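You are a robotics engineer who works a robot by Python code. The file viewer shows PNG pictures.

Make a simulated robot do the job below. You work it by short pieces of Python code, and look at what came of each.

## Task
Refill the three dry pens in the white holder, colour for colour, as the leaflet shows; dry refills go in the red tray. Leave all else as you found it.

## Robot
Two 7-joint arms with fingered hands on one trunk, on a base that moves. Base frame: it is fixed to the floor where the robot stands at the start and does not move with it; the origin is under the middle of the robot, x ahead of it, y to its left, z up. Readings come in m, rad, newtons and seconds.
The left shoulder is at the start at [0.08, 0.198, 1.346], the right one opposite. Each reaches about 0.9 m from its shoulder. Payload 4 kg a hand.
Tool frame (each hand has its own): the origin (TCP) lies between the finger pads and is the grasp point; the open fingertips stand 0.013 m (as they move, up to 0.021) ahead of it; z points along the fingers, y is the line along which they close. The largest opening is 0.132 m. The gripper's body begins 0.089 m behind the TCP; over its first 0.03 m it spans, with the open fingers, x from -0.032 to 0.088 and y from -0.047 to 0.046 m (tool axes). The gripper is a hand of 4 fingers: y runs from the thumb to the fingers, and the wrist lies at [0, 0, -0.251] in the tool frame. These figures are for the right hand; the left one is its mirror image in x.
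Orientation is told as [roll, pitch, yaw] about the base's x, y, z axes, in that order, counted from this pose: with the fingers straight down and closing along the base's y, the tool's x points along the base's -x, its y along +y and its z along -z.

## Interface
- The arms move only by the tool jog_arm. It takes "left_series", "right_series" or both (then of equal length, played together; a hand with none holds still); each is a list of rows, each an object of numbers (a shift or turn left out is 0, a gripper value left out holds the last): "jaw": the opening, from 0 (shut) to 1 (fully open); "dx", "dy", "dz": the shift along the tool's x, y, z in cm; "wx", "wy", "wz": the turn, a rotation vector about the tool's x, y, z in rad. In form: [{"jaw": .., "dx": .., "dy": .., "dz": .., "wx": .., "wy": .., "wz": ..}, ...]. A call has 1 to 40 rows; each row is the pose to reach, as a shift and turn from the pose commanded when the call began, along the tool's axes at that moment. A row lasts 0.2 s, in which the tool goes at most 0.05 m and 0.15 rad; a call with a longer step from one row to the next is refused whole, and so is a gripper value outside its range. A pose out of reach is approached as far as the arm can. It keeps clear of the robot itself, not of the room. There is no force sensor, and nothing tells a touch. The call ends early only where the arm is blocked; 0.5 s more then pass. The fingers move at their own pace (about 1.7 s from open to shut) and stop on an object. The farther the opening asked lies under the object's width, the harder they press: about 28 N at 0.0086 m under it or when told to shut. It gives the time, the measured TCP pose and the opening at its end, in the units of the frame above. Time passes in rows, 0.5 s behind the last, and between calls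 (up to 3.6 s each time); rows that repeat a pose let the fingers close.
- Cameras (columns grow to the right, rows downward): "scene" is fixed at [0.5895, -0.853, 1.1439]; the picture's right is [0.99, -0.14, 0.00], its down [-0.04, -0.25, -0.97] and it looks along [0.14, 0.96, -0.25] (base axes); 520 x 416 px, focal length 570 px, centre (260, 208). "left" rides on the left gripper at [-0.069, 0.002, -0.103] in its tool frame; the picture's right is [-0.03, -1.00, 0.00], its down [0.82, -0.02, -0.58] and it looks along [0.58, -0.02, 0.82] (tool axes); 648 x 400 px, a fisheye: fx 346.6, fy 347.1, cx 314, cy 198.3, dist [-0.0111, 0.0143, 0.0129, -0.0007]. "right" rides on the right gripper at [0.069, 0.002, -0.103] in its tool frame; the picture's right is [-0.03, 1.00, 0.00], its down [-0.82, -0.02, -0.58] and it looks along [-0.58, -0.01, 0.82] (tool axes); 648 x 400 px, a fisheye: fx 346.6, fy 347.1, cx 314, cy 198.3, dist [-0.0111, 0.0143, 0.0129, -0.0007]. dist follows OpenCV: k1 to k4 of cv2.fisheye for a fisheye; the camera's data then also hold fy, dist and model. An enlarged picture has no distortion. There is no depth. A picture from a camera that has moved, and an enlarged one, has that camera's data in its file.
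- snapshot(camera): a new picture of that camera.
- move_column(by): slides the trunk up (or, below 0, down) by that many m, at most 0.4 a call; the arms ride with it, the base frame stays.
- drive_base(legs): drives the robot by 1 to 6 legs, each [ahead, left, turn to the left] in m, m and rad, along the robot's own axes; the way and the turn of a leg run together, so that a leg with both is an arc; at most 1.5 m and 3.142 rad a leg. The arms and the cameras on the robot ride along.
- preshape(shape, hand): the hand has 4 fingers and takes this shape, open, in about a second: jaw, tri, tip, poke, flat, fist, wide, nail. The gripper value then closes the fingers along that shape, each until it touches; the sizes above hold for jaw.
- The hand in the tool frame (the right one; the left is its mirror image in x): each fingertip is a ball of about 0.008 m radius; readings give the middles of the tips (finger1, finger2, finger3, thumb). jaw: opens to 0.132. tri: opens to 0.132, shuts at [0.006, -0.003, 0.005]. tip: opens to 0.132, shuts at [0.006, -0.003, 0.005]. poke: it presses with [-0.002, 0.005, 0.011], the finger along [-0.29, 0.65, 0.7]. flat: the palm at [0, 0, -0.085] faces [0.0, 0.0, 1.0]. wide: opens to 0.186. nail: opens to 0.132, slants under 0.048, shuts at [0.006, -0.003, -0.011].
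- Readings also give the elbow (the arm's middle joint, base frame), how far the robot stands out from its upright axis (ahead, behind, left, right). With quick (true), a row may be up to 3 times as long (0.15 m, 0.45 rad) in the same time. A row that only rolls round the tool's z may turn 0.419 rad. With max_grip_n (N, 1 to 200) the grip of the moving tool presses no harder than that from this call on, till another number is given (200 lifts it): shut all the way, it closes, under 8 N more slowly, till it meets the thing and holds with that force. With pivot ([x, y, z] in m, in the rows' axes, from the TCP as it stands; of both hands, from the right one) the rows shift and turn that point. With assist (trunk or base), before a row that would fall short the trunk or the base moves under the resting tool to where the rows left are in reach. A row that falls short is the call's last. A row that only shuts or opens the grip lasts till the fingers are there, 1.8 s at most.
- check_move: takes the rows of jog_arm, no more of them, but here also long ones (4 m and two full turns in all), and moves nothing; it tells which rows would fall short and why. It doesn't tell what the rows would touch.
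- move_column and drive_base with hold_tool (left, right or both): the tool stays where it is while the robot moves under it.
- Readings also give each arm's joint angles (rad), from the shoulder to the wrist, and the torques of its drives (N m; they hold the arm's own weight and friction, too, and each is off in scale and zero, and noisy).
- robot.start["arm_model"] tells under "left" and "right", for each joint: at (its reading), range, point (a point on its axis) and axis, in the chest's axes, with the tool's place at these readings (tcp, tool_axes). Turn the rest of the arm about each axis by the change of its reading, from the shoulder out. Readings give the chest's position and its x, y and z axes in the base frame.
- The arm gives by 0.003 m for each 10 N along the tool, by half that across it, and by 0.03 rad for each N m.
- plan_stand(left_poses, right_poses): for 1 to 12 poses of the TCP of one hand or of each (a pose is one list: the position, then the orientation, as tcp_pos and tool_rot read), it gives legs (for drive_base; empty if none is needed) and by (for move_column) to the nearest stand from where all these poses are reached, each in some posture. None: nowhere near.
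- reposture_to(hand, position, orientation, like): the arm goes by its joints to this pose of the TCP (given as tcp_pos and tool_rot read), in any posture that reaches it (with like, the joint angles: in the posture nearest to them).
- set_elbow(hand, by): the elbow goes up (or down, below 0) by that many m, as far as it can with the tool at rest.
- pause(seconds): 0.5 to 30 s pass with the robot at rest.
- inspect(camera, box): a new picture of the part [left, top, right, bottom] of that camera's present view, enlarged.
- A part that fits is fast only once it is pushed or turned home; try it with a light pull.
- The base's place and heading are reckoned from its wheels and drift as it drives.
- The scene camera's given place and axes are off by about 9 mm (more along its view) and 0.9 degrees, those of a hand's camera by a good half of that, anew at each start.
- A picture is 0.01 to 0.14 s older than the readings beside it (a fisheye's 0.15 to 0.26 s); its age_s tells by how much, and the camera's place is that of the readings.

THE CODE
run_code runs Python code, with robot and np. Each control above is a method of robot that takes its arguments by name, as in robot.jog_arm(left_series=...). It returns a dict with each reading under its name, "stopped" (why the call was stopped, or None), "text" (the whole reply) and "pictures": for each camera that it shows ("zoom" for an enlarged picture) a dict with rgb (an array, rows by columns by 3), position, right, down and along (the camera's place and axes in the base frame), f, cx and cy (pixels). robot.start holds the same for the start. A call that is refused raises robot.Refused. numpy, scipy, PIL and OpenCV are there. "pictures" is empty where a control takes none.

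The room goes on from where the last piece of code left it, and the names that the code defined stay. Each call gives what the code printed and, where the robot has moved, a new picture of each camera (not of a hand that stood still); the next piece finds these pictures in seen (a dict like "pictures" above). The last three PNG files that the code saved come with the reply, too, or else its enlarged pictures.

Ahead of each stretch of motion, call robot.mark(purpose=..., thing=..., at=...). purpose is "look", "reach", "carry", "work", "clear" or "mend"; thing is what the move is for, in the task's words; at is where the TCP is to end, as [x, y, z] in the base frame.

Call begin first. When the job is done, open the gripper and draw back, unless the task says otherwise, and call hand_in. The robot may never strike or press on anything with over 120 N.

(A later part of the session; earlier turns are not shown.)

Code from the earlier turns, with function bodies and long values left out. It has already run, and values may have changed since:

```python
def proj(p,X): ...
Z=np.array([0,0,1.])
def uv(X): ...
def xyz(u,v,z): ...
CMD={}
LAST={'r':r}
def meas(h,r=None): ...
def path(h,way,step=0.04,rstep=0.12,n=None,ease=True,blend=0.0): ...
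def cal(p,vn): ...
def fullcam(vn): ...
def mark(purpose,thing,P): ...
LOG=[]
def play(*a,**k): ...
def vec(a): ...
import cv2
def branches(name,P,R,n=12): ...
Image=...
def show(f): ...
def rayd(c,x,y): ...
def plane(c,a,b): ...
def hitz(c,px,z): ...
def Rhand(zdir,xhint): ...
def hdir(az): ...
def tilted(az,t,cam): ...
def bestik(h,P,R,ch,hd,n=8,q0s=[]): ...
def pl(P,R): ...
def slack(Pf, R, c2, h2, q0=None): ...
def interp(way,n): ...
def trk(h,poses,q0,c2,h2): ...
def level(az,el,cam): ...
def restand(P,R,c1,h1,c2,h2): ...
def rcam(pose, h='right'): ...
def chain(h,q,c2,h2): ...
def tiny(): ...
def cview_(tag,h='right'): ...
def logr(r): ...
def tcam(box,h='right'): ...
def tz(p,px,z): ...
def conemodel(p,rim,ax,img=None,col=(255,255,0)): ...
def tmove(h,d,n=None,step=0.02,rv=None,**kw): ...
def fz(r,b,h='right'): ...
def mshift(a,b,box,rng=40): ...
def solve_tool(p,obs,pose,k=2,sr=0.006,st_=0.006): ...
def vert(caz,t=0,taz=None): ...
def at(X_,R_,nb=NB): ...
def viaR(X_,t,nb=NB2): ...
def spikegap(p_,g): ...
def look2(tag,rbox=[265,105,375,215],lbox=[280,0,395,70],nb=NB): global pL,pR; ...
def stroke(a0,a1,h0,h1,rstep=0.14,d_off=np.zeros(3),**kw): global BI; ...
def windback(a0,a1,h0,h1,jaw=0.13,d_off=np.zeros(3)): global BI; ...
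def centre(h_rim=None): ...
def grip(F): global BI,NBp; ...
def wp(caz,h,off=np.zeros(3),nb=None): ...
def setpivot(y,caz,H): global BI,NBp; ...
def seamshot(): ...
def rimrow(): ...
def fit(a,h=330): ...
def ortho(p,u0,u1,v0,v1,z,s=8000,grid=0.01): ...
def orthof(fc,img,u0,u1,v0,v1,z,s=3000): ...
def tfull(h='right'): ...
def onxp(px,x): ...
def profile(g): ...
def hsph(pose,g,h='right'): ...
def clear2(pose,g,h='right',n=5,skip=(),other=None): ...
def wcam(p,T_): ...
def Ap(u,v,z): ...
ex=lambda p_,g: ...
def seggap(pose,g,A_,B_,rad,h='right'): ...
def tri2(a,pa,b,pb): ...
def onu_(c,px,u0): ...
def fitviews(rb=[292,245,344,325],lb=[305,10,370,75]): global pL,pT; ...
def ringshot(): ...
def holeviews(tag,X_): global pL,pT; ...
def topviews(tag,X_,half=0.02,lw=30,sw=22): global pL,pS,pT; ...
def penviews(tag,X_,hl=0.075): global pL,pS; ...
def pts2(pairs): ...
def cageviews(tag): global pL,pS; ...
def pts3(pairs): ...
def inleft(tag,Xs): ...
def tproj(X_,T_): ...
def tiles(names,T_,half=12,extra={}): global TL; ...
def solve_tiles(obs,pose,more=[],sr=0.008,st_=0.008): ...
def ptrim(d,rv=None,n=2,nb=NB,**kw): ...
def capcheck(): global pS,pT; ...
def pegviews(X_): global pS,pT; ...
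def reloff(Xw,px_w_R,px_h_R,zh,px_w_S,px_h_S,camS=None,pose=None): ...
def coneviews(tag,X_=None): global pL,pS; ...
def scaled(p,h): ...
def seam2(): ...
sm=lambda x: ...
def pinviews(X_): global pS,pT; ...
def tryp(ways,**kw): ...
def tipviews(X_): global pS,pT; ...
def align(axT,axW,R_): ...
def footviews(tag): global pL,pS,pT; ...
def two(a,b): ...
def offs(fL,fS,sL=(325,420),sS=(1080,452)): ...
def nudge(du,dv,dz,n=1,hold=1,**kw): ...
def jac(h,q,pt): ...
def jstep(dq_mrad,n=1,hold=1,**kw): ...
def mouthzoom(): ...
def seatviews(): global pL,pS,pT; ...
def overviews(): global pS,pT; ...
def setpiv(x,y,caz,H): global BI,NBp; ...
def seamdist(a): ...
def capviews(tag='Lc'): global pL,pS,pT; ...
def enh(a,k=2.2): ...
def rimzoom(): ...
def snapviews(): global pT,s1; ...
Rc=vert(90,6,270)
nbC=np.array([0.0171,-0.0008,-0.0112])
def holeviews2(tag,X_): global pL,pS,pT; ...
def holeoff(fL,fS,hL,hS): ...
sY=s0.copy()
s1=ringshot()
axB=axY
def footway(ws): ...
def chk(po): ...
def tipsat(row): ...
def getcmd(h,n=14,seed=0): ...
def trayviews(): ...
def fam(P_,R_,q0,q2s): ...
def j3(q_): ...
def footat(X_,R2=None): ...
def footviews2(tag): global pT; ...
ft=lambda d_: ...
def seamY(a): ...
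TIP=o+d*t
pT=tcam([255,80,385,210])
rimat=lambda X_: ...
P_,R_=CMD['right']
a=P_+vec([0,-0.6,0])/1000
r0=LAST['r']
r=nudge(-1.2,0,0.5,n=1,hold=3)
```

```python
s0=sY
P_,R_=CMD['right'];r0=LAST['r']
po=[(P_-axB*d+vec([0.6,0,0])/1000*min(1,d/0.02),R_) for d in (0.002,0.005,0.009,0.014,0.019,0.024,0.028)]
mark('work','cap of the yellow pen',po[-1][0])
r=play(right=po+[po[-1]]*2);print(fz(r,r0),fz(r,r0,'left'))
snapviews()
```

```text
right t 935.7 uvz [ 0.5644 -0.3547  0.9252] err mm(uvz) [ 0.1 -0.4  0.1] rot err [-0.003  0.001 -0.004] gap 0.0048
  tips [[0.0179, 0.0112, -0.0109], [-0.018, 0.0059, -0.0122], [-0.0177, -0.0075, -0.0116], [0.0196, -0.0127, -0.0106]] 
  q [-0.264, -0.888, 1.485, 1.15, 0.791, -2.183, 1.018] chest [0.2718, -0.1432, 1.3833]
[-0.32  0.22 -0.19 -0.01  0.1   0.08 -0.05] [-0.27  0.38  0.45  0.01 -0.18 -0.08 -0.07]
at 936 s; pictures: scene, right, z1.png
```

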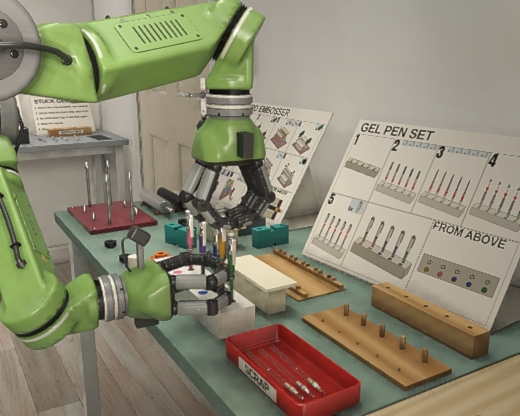

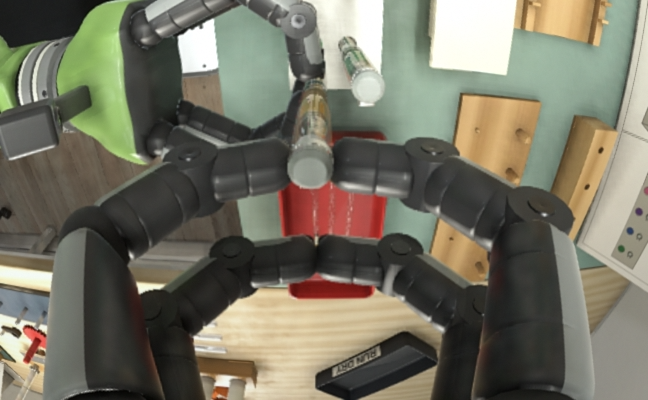

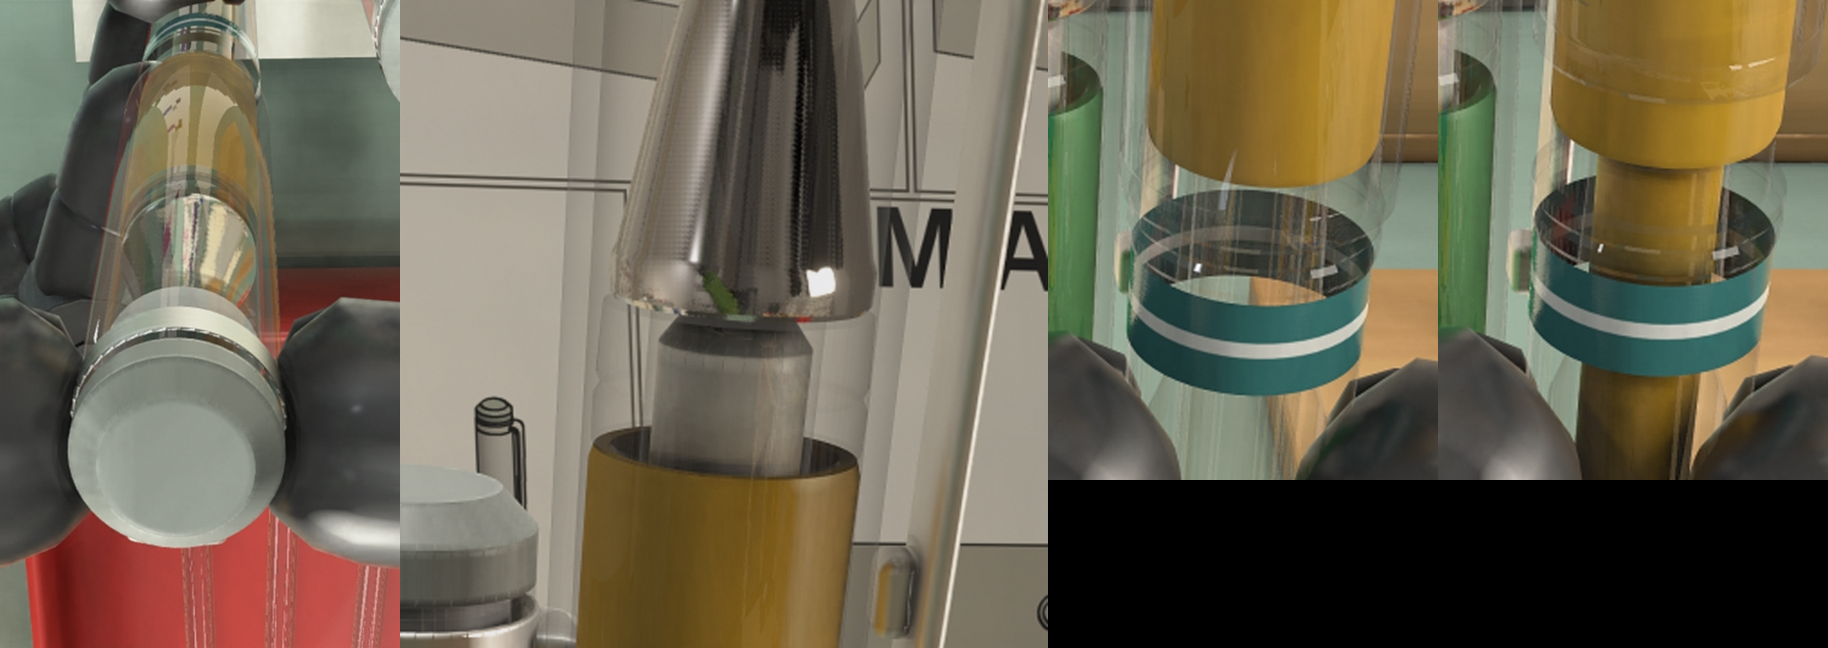

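```python
P_,R_=CMD['right'];tg=(P_+R_@np.array([0.0014,-0.0003,0.003]),R_)
mark('reach','cap of the yellow pen',tg[0])
play(right=[(P_,R_)],rjaw=0.14,quiet=True)
r=play(right=[tg]*4)
snapviews()
q_=proj(fullcam('S'),TIP+Z*0.005);pS=scaled(cal(robot.inspect(camera='scene',box=[int(q_[0])-22,int(q_[1])-20,int(q_[0])+22,int(q_[1])+24])['pictures']['zoom'],'S'),648);Image.fromarray(pS['rgb']).save('z2.png')
```

```text
right t 938.5 uvz [ 0.5641 -0.3525  0.922 ] err mm(uvz) [ 0.1  0.3 -0.2] rot err [-0.003  0.001 -0.004] gap 0.0178
  tips [[0.0187, 0.0179, -0.0116], [-0.0179, 0.0175, -0.0121], [-0.0189, -0.0171, -0.0112], [0.0193, -0.0181, -0.0104]] 
  q [-0.269, -0.887, 1.478, 1.148, 0.785, -2.175, 1.018] chest [0.2718, -0.1432, 1.3833]
at 938 s; pictures: scene, right, z1.png, z2.png
```

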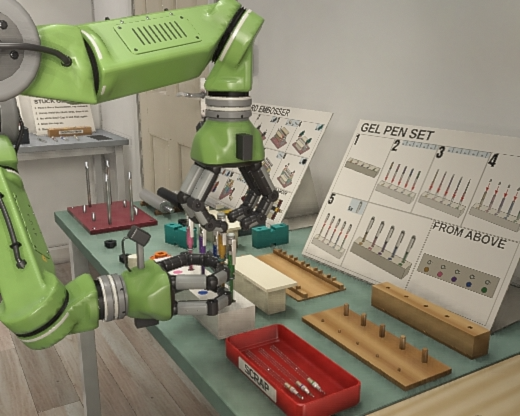

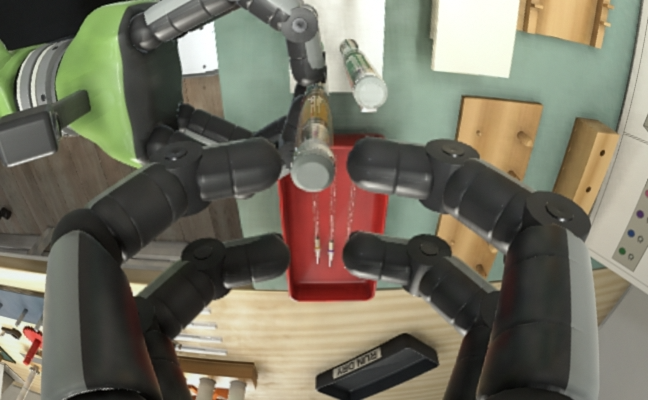

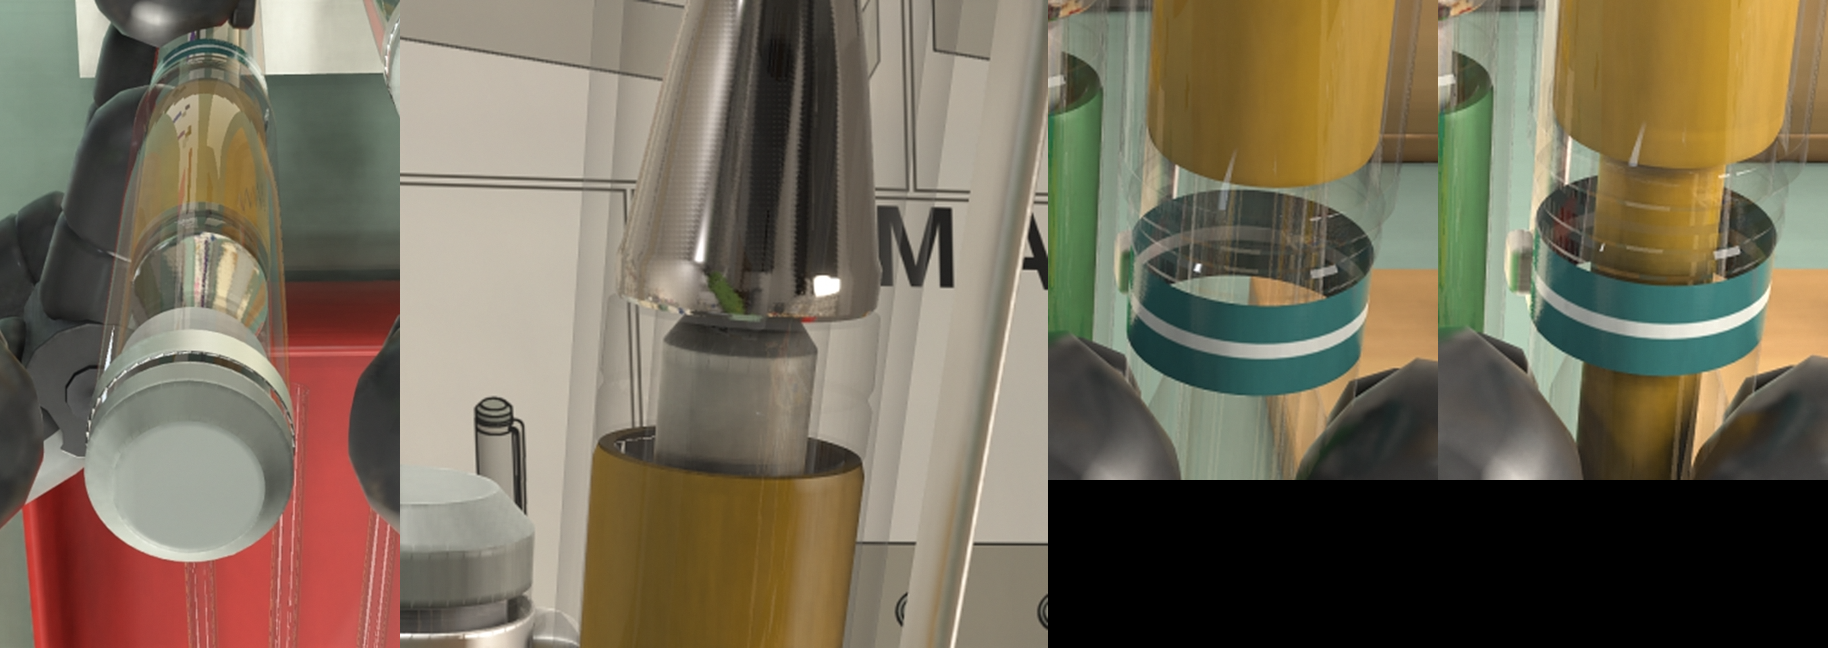

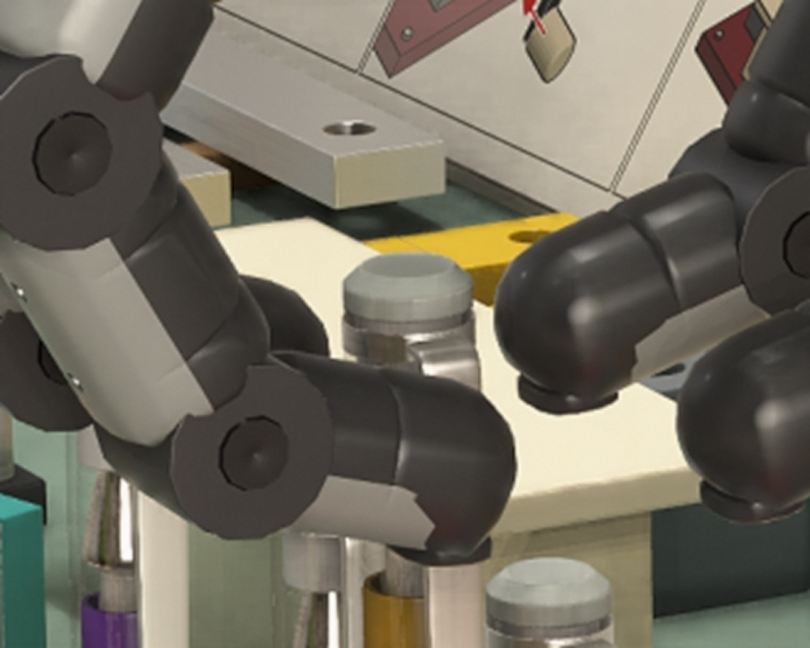

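```python
print((tz(pT,(291,486),-0.0171)*1000).round(1))
ptrim([0.2,0,2.0],n=1,quiet=True)
t=grip(30);rb=LAST['r']
P_,R_=CMD['right'];P0c=P_
po=[(P_-axB*d,R_) for d in (0.002,0.005,0.008,0.011,0.013)]
mark('work','cap of the yellow pen',po[-1][0])
r=play(right=po+[po[-1]]*2);print(fz(r,rb),fz(r,rb,'left'))
snapviews()
```

```text
[ 18.3  -0.8 -17.1]
tips [[17.6, 12.2, -11.4], [-17.2, 5.0, -12.2], [-17.8, -5.1, -11.9], [18.7, -10.9, -11.6]]
right t 942.9 uvz [ 0.5675 -0.3521  0.9154] err mm(uvz) [3.3 0.4 8.2] rot err [ 0.011 -0.003 -0.005] gap 0.0037
  tips [[0.0182, 0.0123, -0.0127], [-0.0172, 0.005, -0.0122], [-0.0178, -0.0051, -0.0119], [0.0189, -0.0121, -0.0126]] 
  q [-0.262, -0.827, 1.379, 1.208, 0.801, -2.187, 1.018] chest [0.2705, -0.1436, 1.3826]
[ 0.39 -2.99 -6.23 -4.68 -0.54 -0.14  0.1 ] [-0.4   0.05  0.16  0.15 -0.38  0.28 -0.04]
at 943 s; pictures: scene, right, left, z1.png
```

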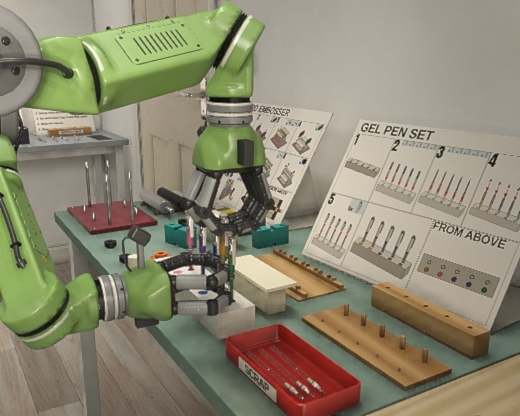

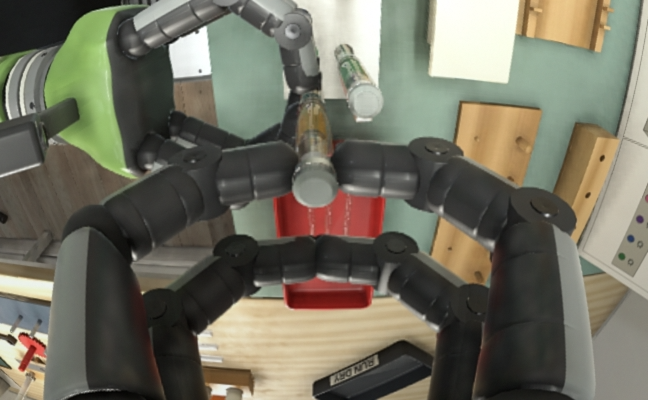

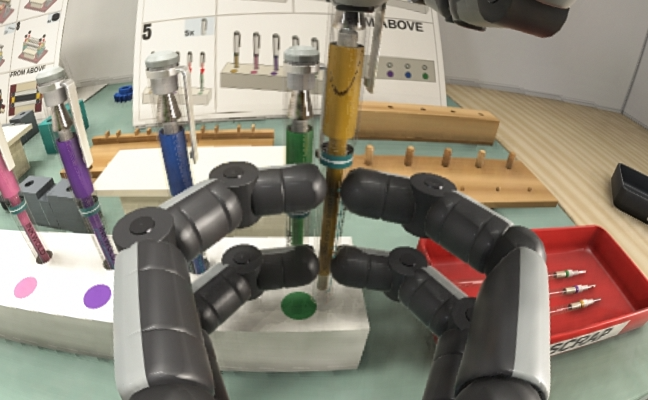

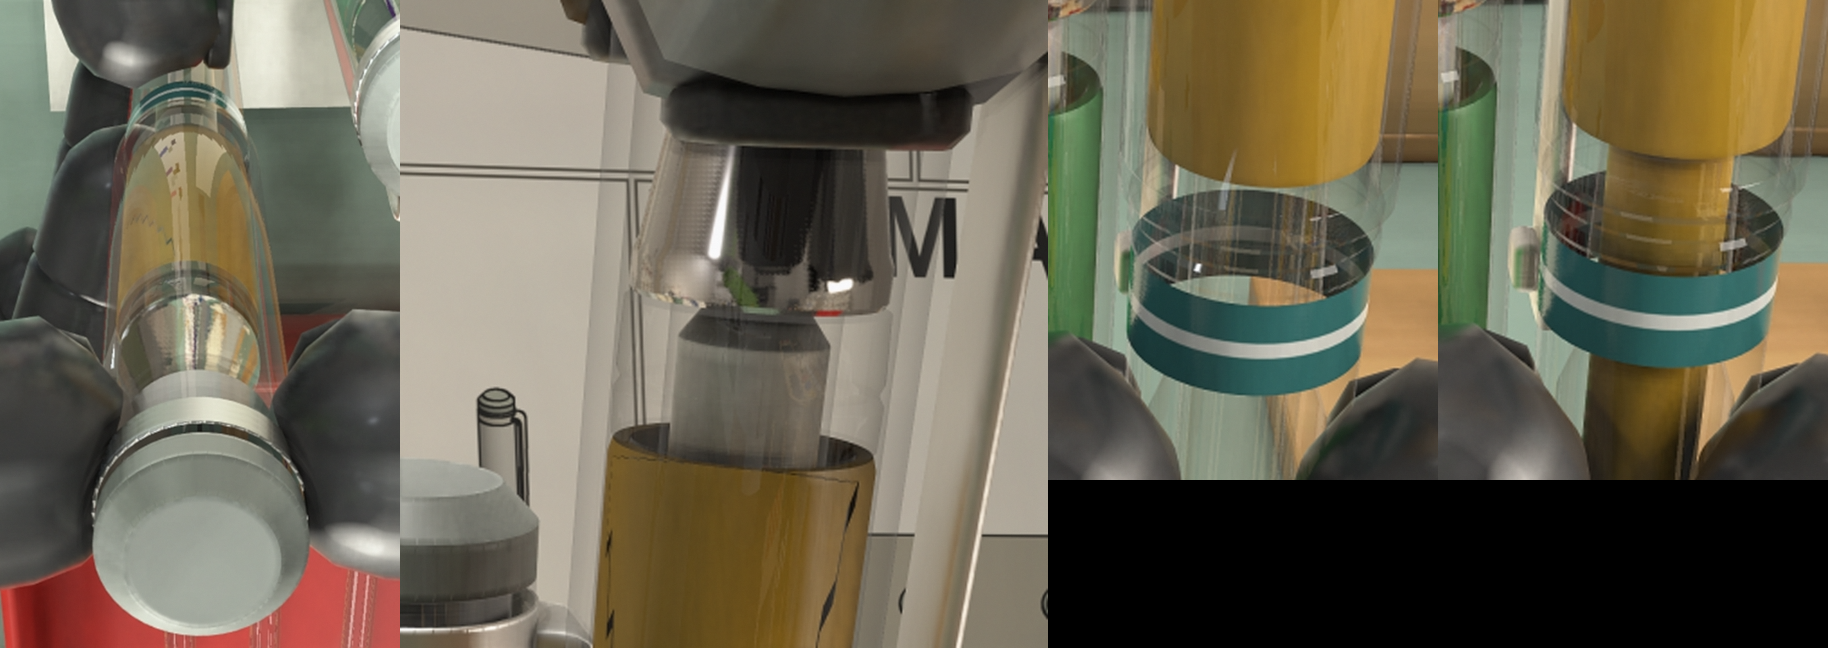

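```python
def big(a,y0,x0): return cv2.resize(enh(a[y0:y0+260,x0:x0+330],2.5),(924,728),interpolation=cv2.INTER_CUBIC)
Image.fromarray(np.hstack([big(sY,100,45),big(s1,73,62)])).save('z1.png')
a=robot.inspect(camera='left',box=[300,10,400,180])['pictures']['zoom']['rgb']
q_=proj(fullcam('S'),TIP-Z*0.03);b=robot.inspect(camera='scene',box=[int(q_[0])-22,int(q_[1])-34,int(q_[0])+22,int(q_[1])+34])['pictures']['zoom']['rgb']
Image.fromarray(np.hstack([fit(a,800),fit(b,800)])).save('z2.png')
```

```text
at 943 s; pictures: z1.png, z2.png
```

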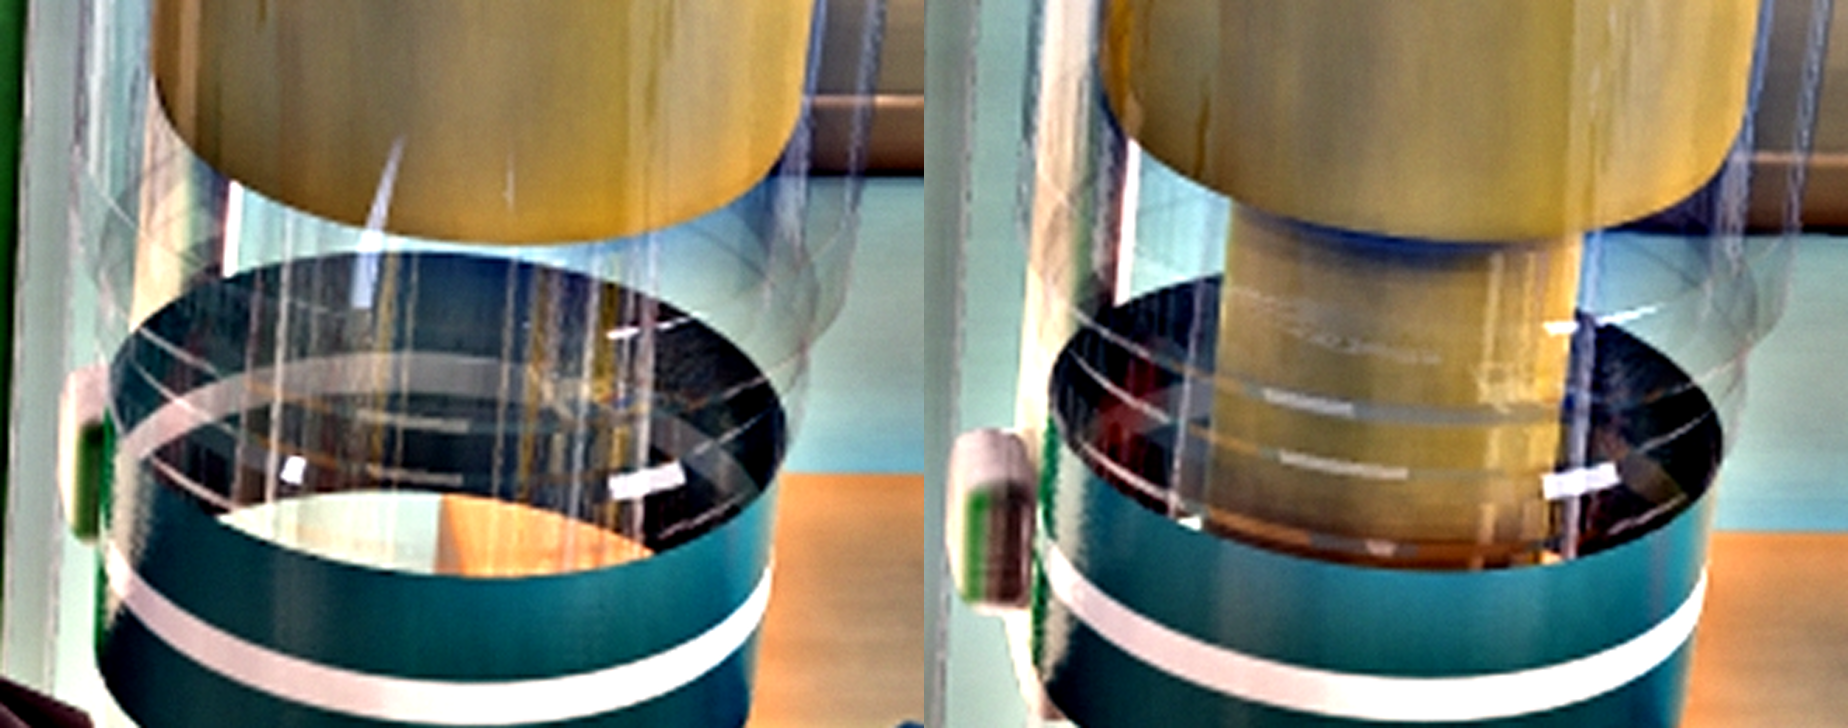

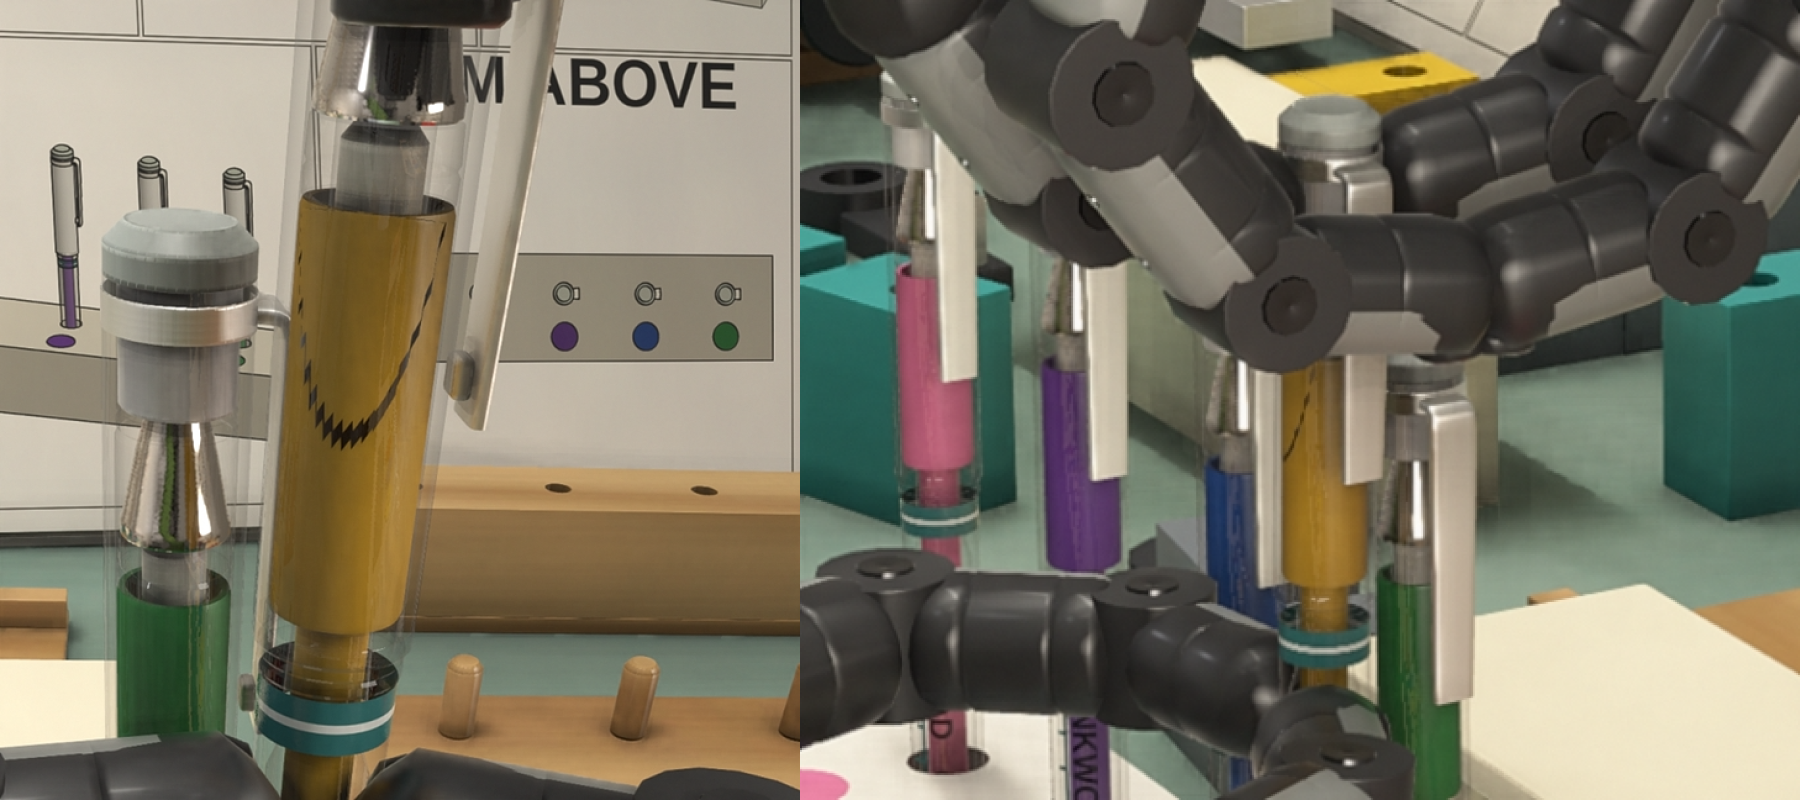

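```python
P_,R_=CMD['right']
po=[(P_+axB*d,R_) for d in (0.004,0.008,0.011,0.0125)]
mark('work','cap of the yellow pen',po[-1][0])
r=play(right=po+[po[-1]]*3);print(fz(r,rb),fz(r,rb,'left'))
snapviews()
Image.fromarray(np.hstack([big(sY,100,45),big(s1,80,55)])).save('z2.png')
```

```text
right t 945.5 uvz [ 0.5645 -0.3522  0.92  ] err mm(uvz) [0.4 0.3 0.3] rot err [-0.001 -0.001 -0.003] gap 0.0013
  tips [[0.0181, 0.0109, -0.0109], [-0.0172, 0.005, -0.0122], [-0.0178, -0.0051, -0.0119], [0.019, -0.0115, -0.0108]] 
  q [-0.272, -0.838, 1.4, 1.203, 0.806, -2.211, 1.044] chest [0.272, -0.1428, 1.3834]
[-0.06  1.55  1.79  1.18  0.26  0.01  0.09] [-0.29 -0.26 -1.52 -1.01  0.43  0.   -0.07]
at 946 s; pictures: scene, right, left, z1.png, z2.png
```

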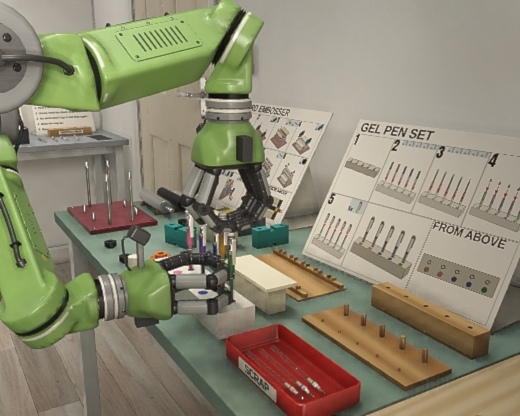

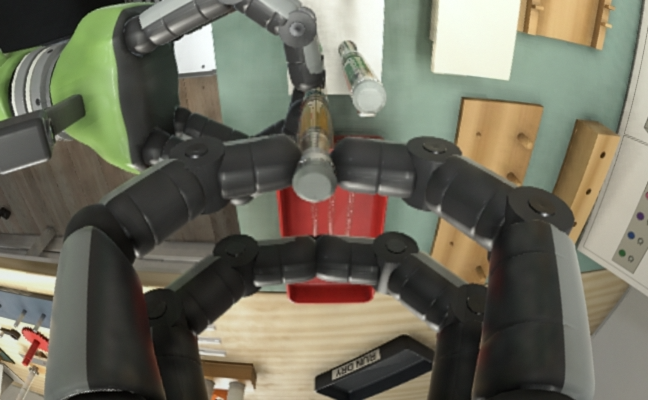

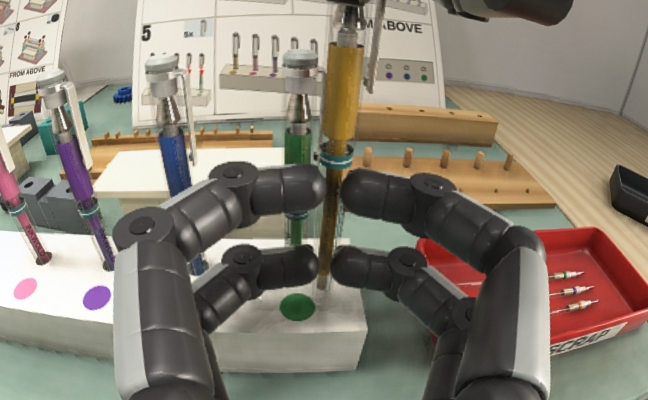

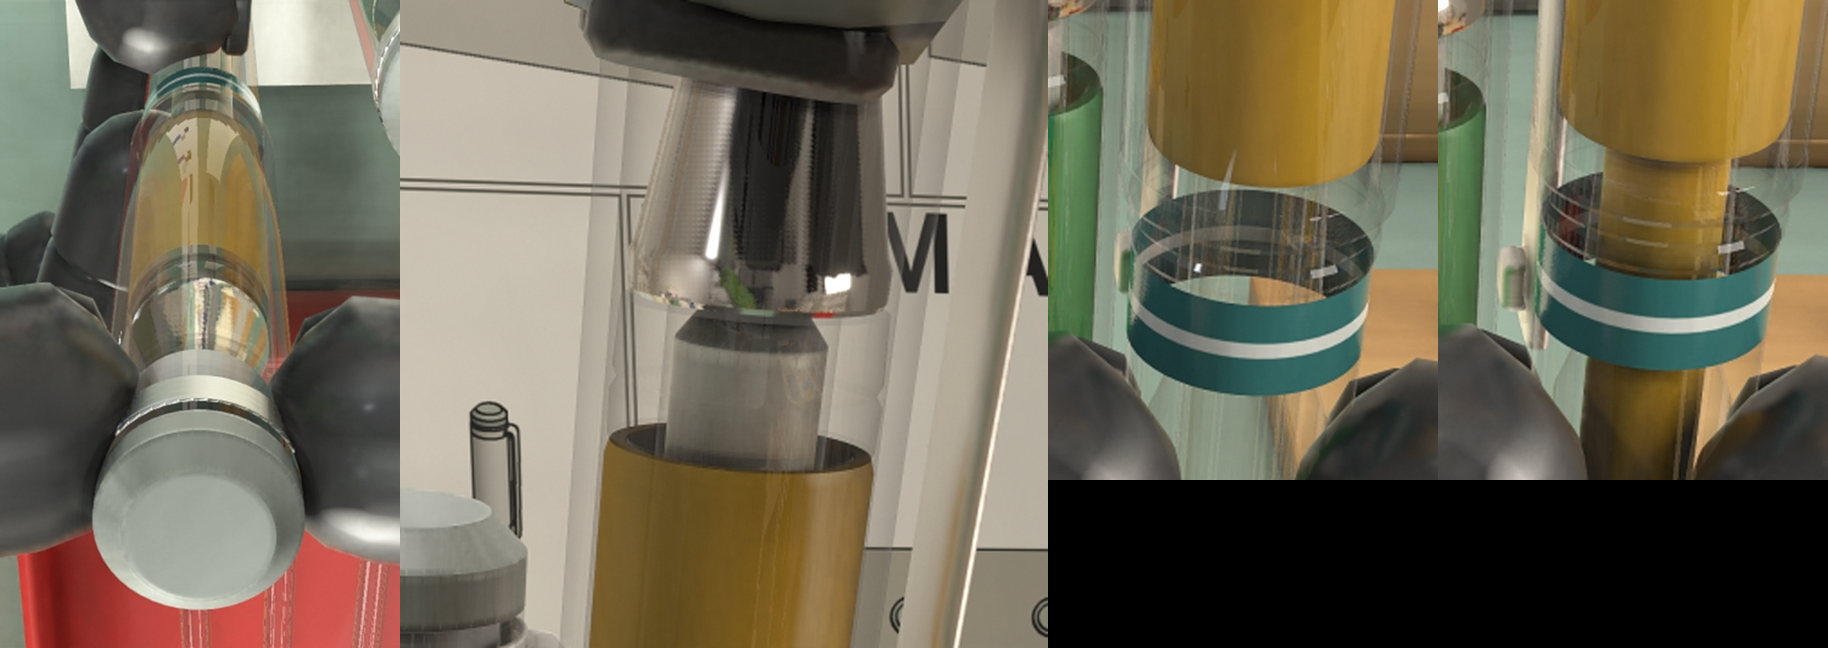

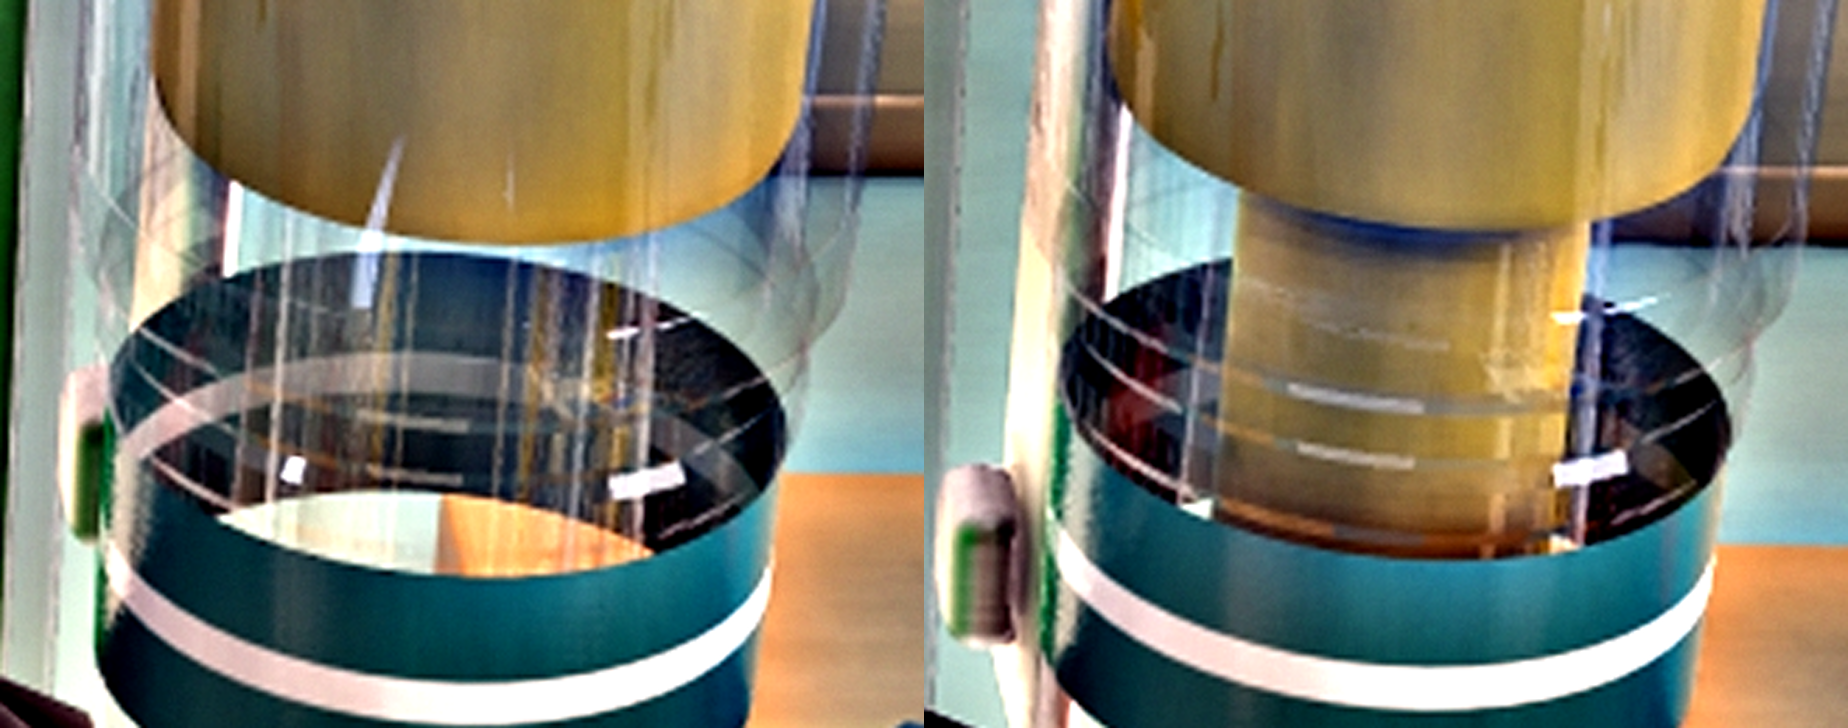

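```python
P_,R_=CMD['right']
topCmd=xyz(0.5636,-0.3343,0.9384)
tg=at(topCmd+Z*0.0005,Rc,nbC)
mark('reach','yellow pen',tg[0])
play(right=[(P_-axB*0.002,R_)],quiet=True)
play(right=[CMD['right']],rjaw=0.15,quiet=True)
po=path('right',[tg],n=3)
r=play(right=po+[tg]*3)
def headviews():
    global pT,pS
    q_=proj(fullcam('S'),TIP+Z*0.005);pS=scaled(cal(robot.inspect(camera='scene',box=[int(q_[0])-22,int(q_[1])-20,int(q_[0])+22,int(q_[1])+24])['pictures']['zoom'],'S'),648)
    pT=tcam([255,80,385,210]);Image.fromarray(np.hstack([pT['rgb'],pS['rgb']])).save('z1.png')
headviews()
for i,l in enumerate(LOG):
    if 625<l['time']<720 and i>412: print(i,l['time'],uv(np.array(l['right_tcp_pos'])).round(4),l['right_tool_rot'],(np.array(l['right_fingertips'])[[0,3],1]*1000).round(1).tolist(),uv(np.array(l['left_tcp_pos'])).round(3),l['left_finger_gap'])
```

```text
right t 949.6 uvz [ 0.5646 -0.3528  0.9297] err mm(uvz) [ 0.2 -0.3  0.2] rot err [ 0.003 -0.001 -0.006] gap 0.02
  tips [[0.019, 0.0183, -0.011], [-0.0177, 0.0173, -0.0109], [-0.0174, -0.0178, -0.0109], [0.0176, -0.0181, -0.0114]] 
  q [-0.37, -0.833, 1.443, 1.166, 0.726, -2.279, 1.159] chest [0.272, -0.1428, 1.3834]
413 698.0 [ 0.5649 -0.352   0.9206] [0.024, 0.001, -1.196] [10.2, -12.6] [ 0.573 -0.332  0.843] 0.0049
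414 698.7 [ 0.5649 -0.3521  0.9206] [0.024, -0.001, -1.196] [10.9, -11.8] [ 0.573 -0.332  0.843] 0.0049
415 699.2 [ 0.565  -0.352   0.9207] [0.024, 0.001, -1.196] [10.9, -11.8] [ 0.573 -0.332  0.843] 0.0049
416 700.3 [ 0.5656 -0.351   0.9135] [0.027, 0.005, -1.194] [11.9, -11.9] [ 0.572 -0.33   0.844] 0.0047
417 700.9 [ 0.5675 -0.35    0.9129] [0.029, 0.008, -1.196] [11.9, -11.9] [ 0.572 -0.33   0.844] 0.0046
418 701.6 [ 0.5669 -0.3495  0.9119] [0.031, 0.011, -1.196] [11.9, -11.9] [ 0.572 -0.33   0.844] 0.0049
419 702.6 [ 0.5651 -0.3511  0.9157] [0.024, -0.003, -1.197] [10.6, -11.2] [ 0.572 -0.331  0.845] 0.0048
420 704.9 [ 0.565  -0.3519  0.9293] [0.01, -0.113, -1.196] [18.1, -17.7] [ 0.573 -0.331  0.844] 0.005
421 705.5 [ 0.5646 -0.3506  0.929 ] [0.01, -0.113, -1.196] [18.1, -17.7] [ 0.573 -0.331  0.844] 0.005
422 706.6 [ 0.5646 -0.3507  0.929 ] [0.01, -0.113, -1.196] [12.6, -13.8] [ 0.573 -0.331  0.844] 0.0052
423 707.1 [ 0.5648 -0.3506  0.9292] [0.01, -0.113, -1.196] [11.0, -12.1] [ 0.573 -0.331  0.844] 0.0052
424 708.8 [ 0.5645 -0.3506  0.9291] [0.01, -0.113, -1.196] [11.4, -12.1] [ 0.573 -0.331  0.844] 0.0269
425 710.0 [ 0.5643 -0.3507  0.9291] [0.01, -0.113, -1.196] [11.4, -12.1] [ 0.504 -0.329  0.842] 0.0269
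426 712.8 [ 0.5884 -0.2394  0.9333] [0.019, -0.114, -1.197] [9.5, -12.1] [ 0.505 -0.329  0.842] 0.0269
427 713.7 [ 0.5861 -0.2422  0.9301] [0.052, -0.117, -1.204] [9.5, -12.1] [ 0.505 -0.329  0.842] 0.0269
428 714.7 [ 0.5861 -0.2418  0.9242] [0.052, -0.117, -1.204] [9.5, -12.1] [ 0.505 -0.329  0.842] 0.0269
429 715.8 [ 0.5858 -0.2421  0.8981] [0.052, -0.117, -1.204] [9.5, -12.1] [ 0.505 -0.329  0.842] 0.0269
430 717.2 [ 0.5857 -0.2422  0.8984] [0.052, -0.117, -1.204] [18.0, -18.2] [ 0.505 -0.329  0.842] 0.0269
431 719.7 [ 0.5874 -0.1422  0.8928] [0.012, -0.113, -1.199] [18.0, -18.2] [ 0.505 -0.328  0.841] 0.0269
at 950 s; pictures: scene, right, z1.png
```

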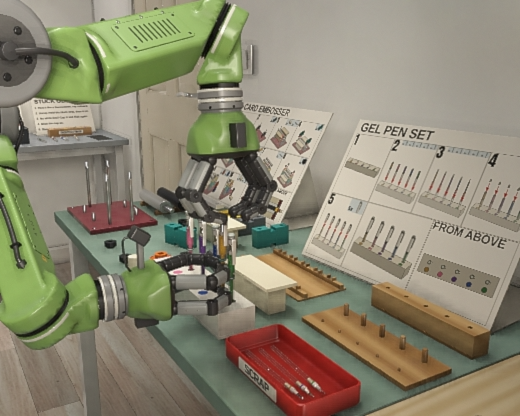

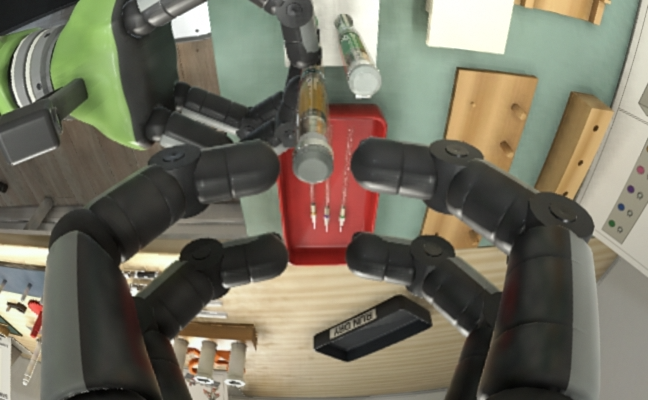

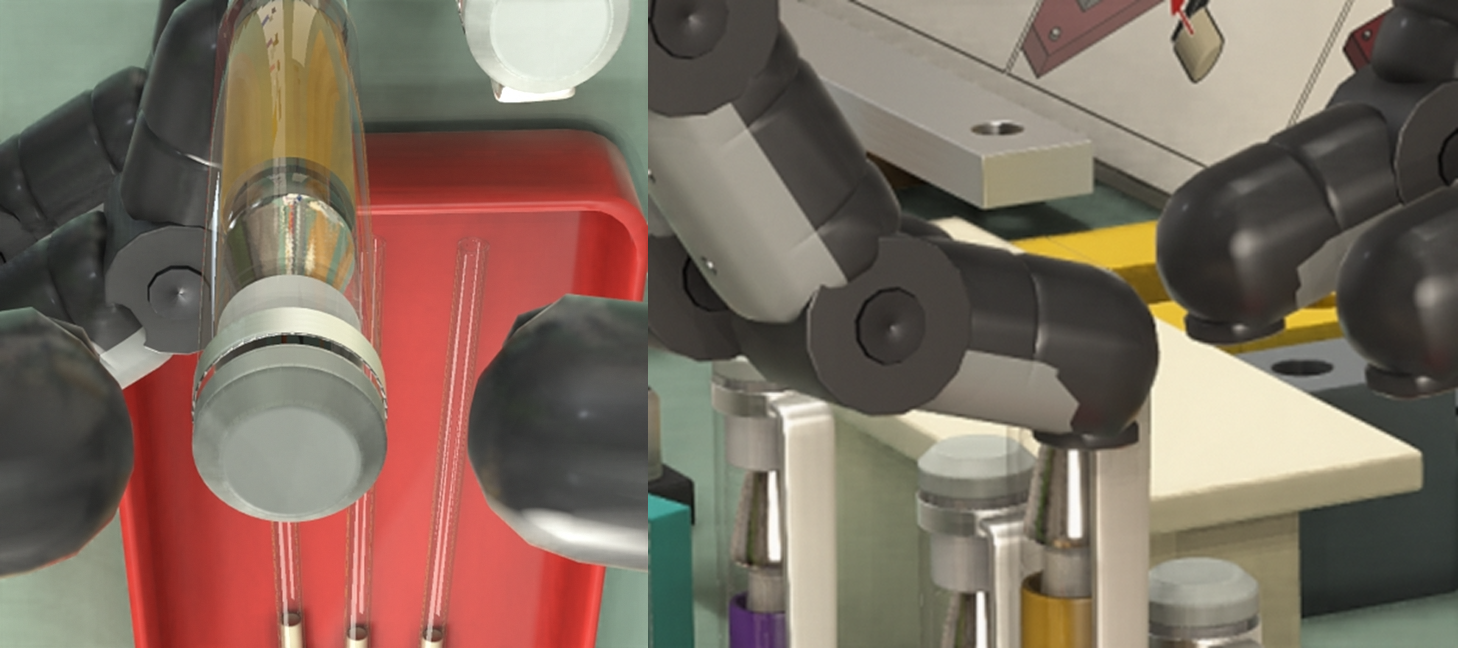

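```python
c=tz(pT,(290,459),-0.0108);print((c*1000).round(1))
d=(c-nbC)*1000
if np.hypot(d[0],d[1])>0.7: ptrim([d[0],d[1],0],n=1,quiet=True)
t=grip(7)
headviews()
```

```text
[ 16.4  -0.9 -10.8]
tips [[17.8, 10.4, -11.3], [-18.5, 6.3, -12.1], [-18.5, -6.3, -12.8], [17.4, -12.8, -10.4]]
at 952 s; pictures: scene, right, z1.png
```

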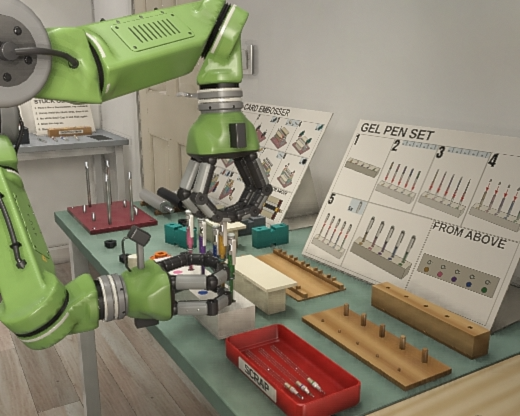

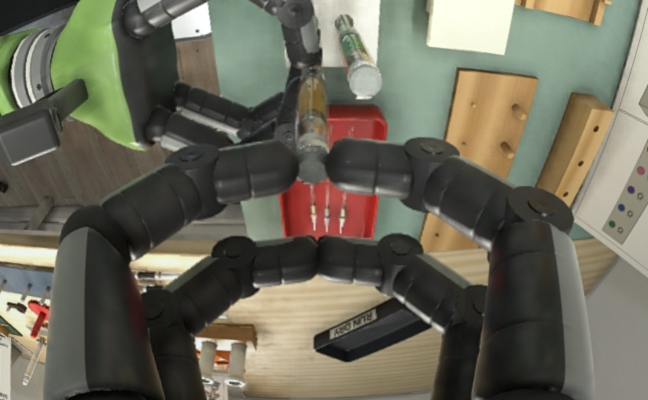

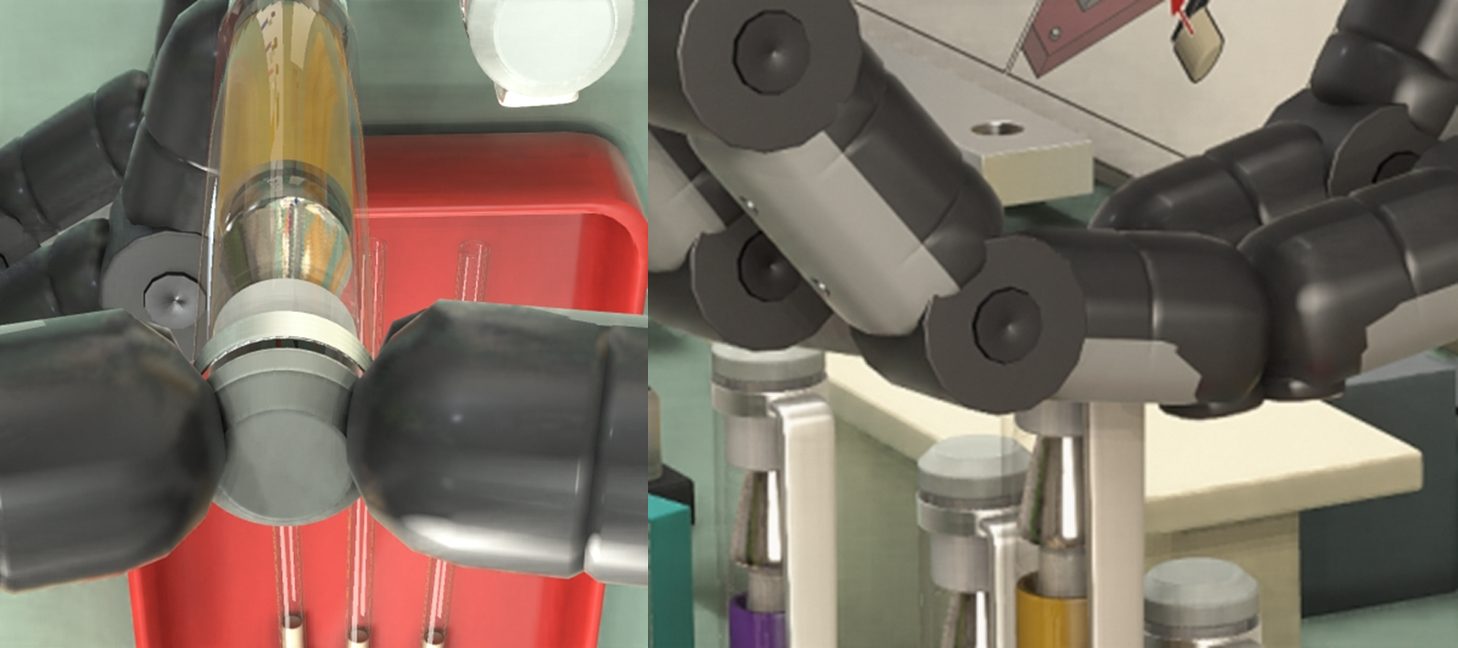

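```python
play(right=[CMD['right']],rjaw=0.12,quiet=True)
ptrim([-1.2,0,0.6],n=1,quiet=True)
t=grip(7)
headviews();print(uv(meas('right')[0]))
```

```text
tips [[18.1, 11.0, -11.0], [-17.7, 6.2, -11.5], [-17.7, -6.0, -12.3], [17.8, -13.0, -11.6]]
[ 0.5661 -0.3535  0.9295]
at 955 s; pictures: scene, z1.png
```

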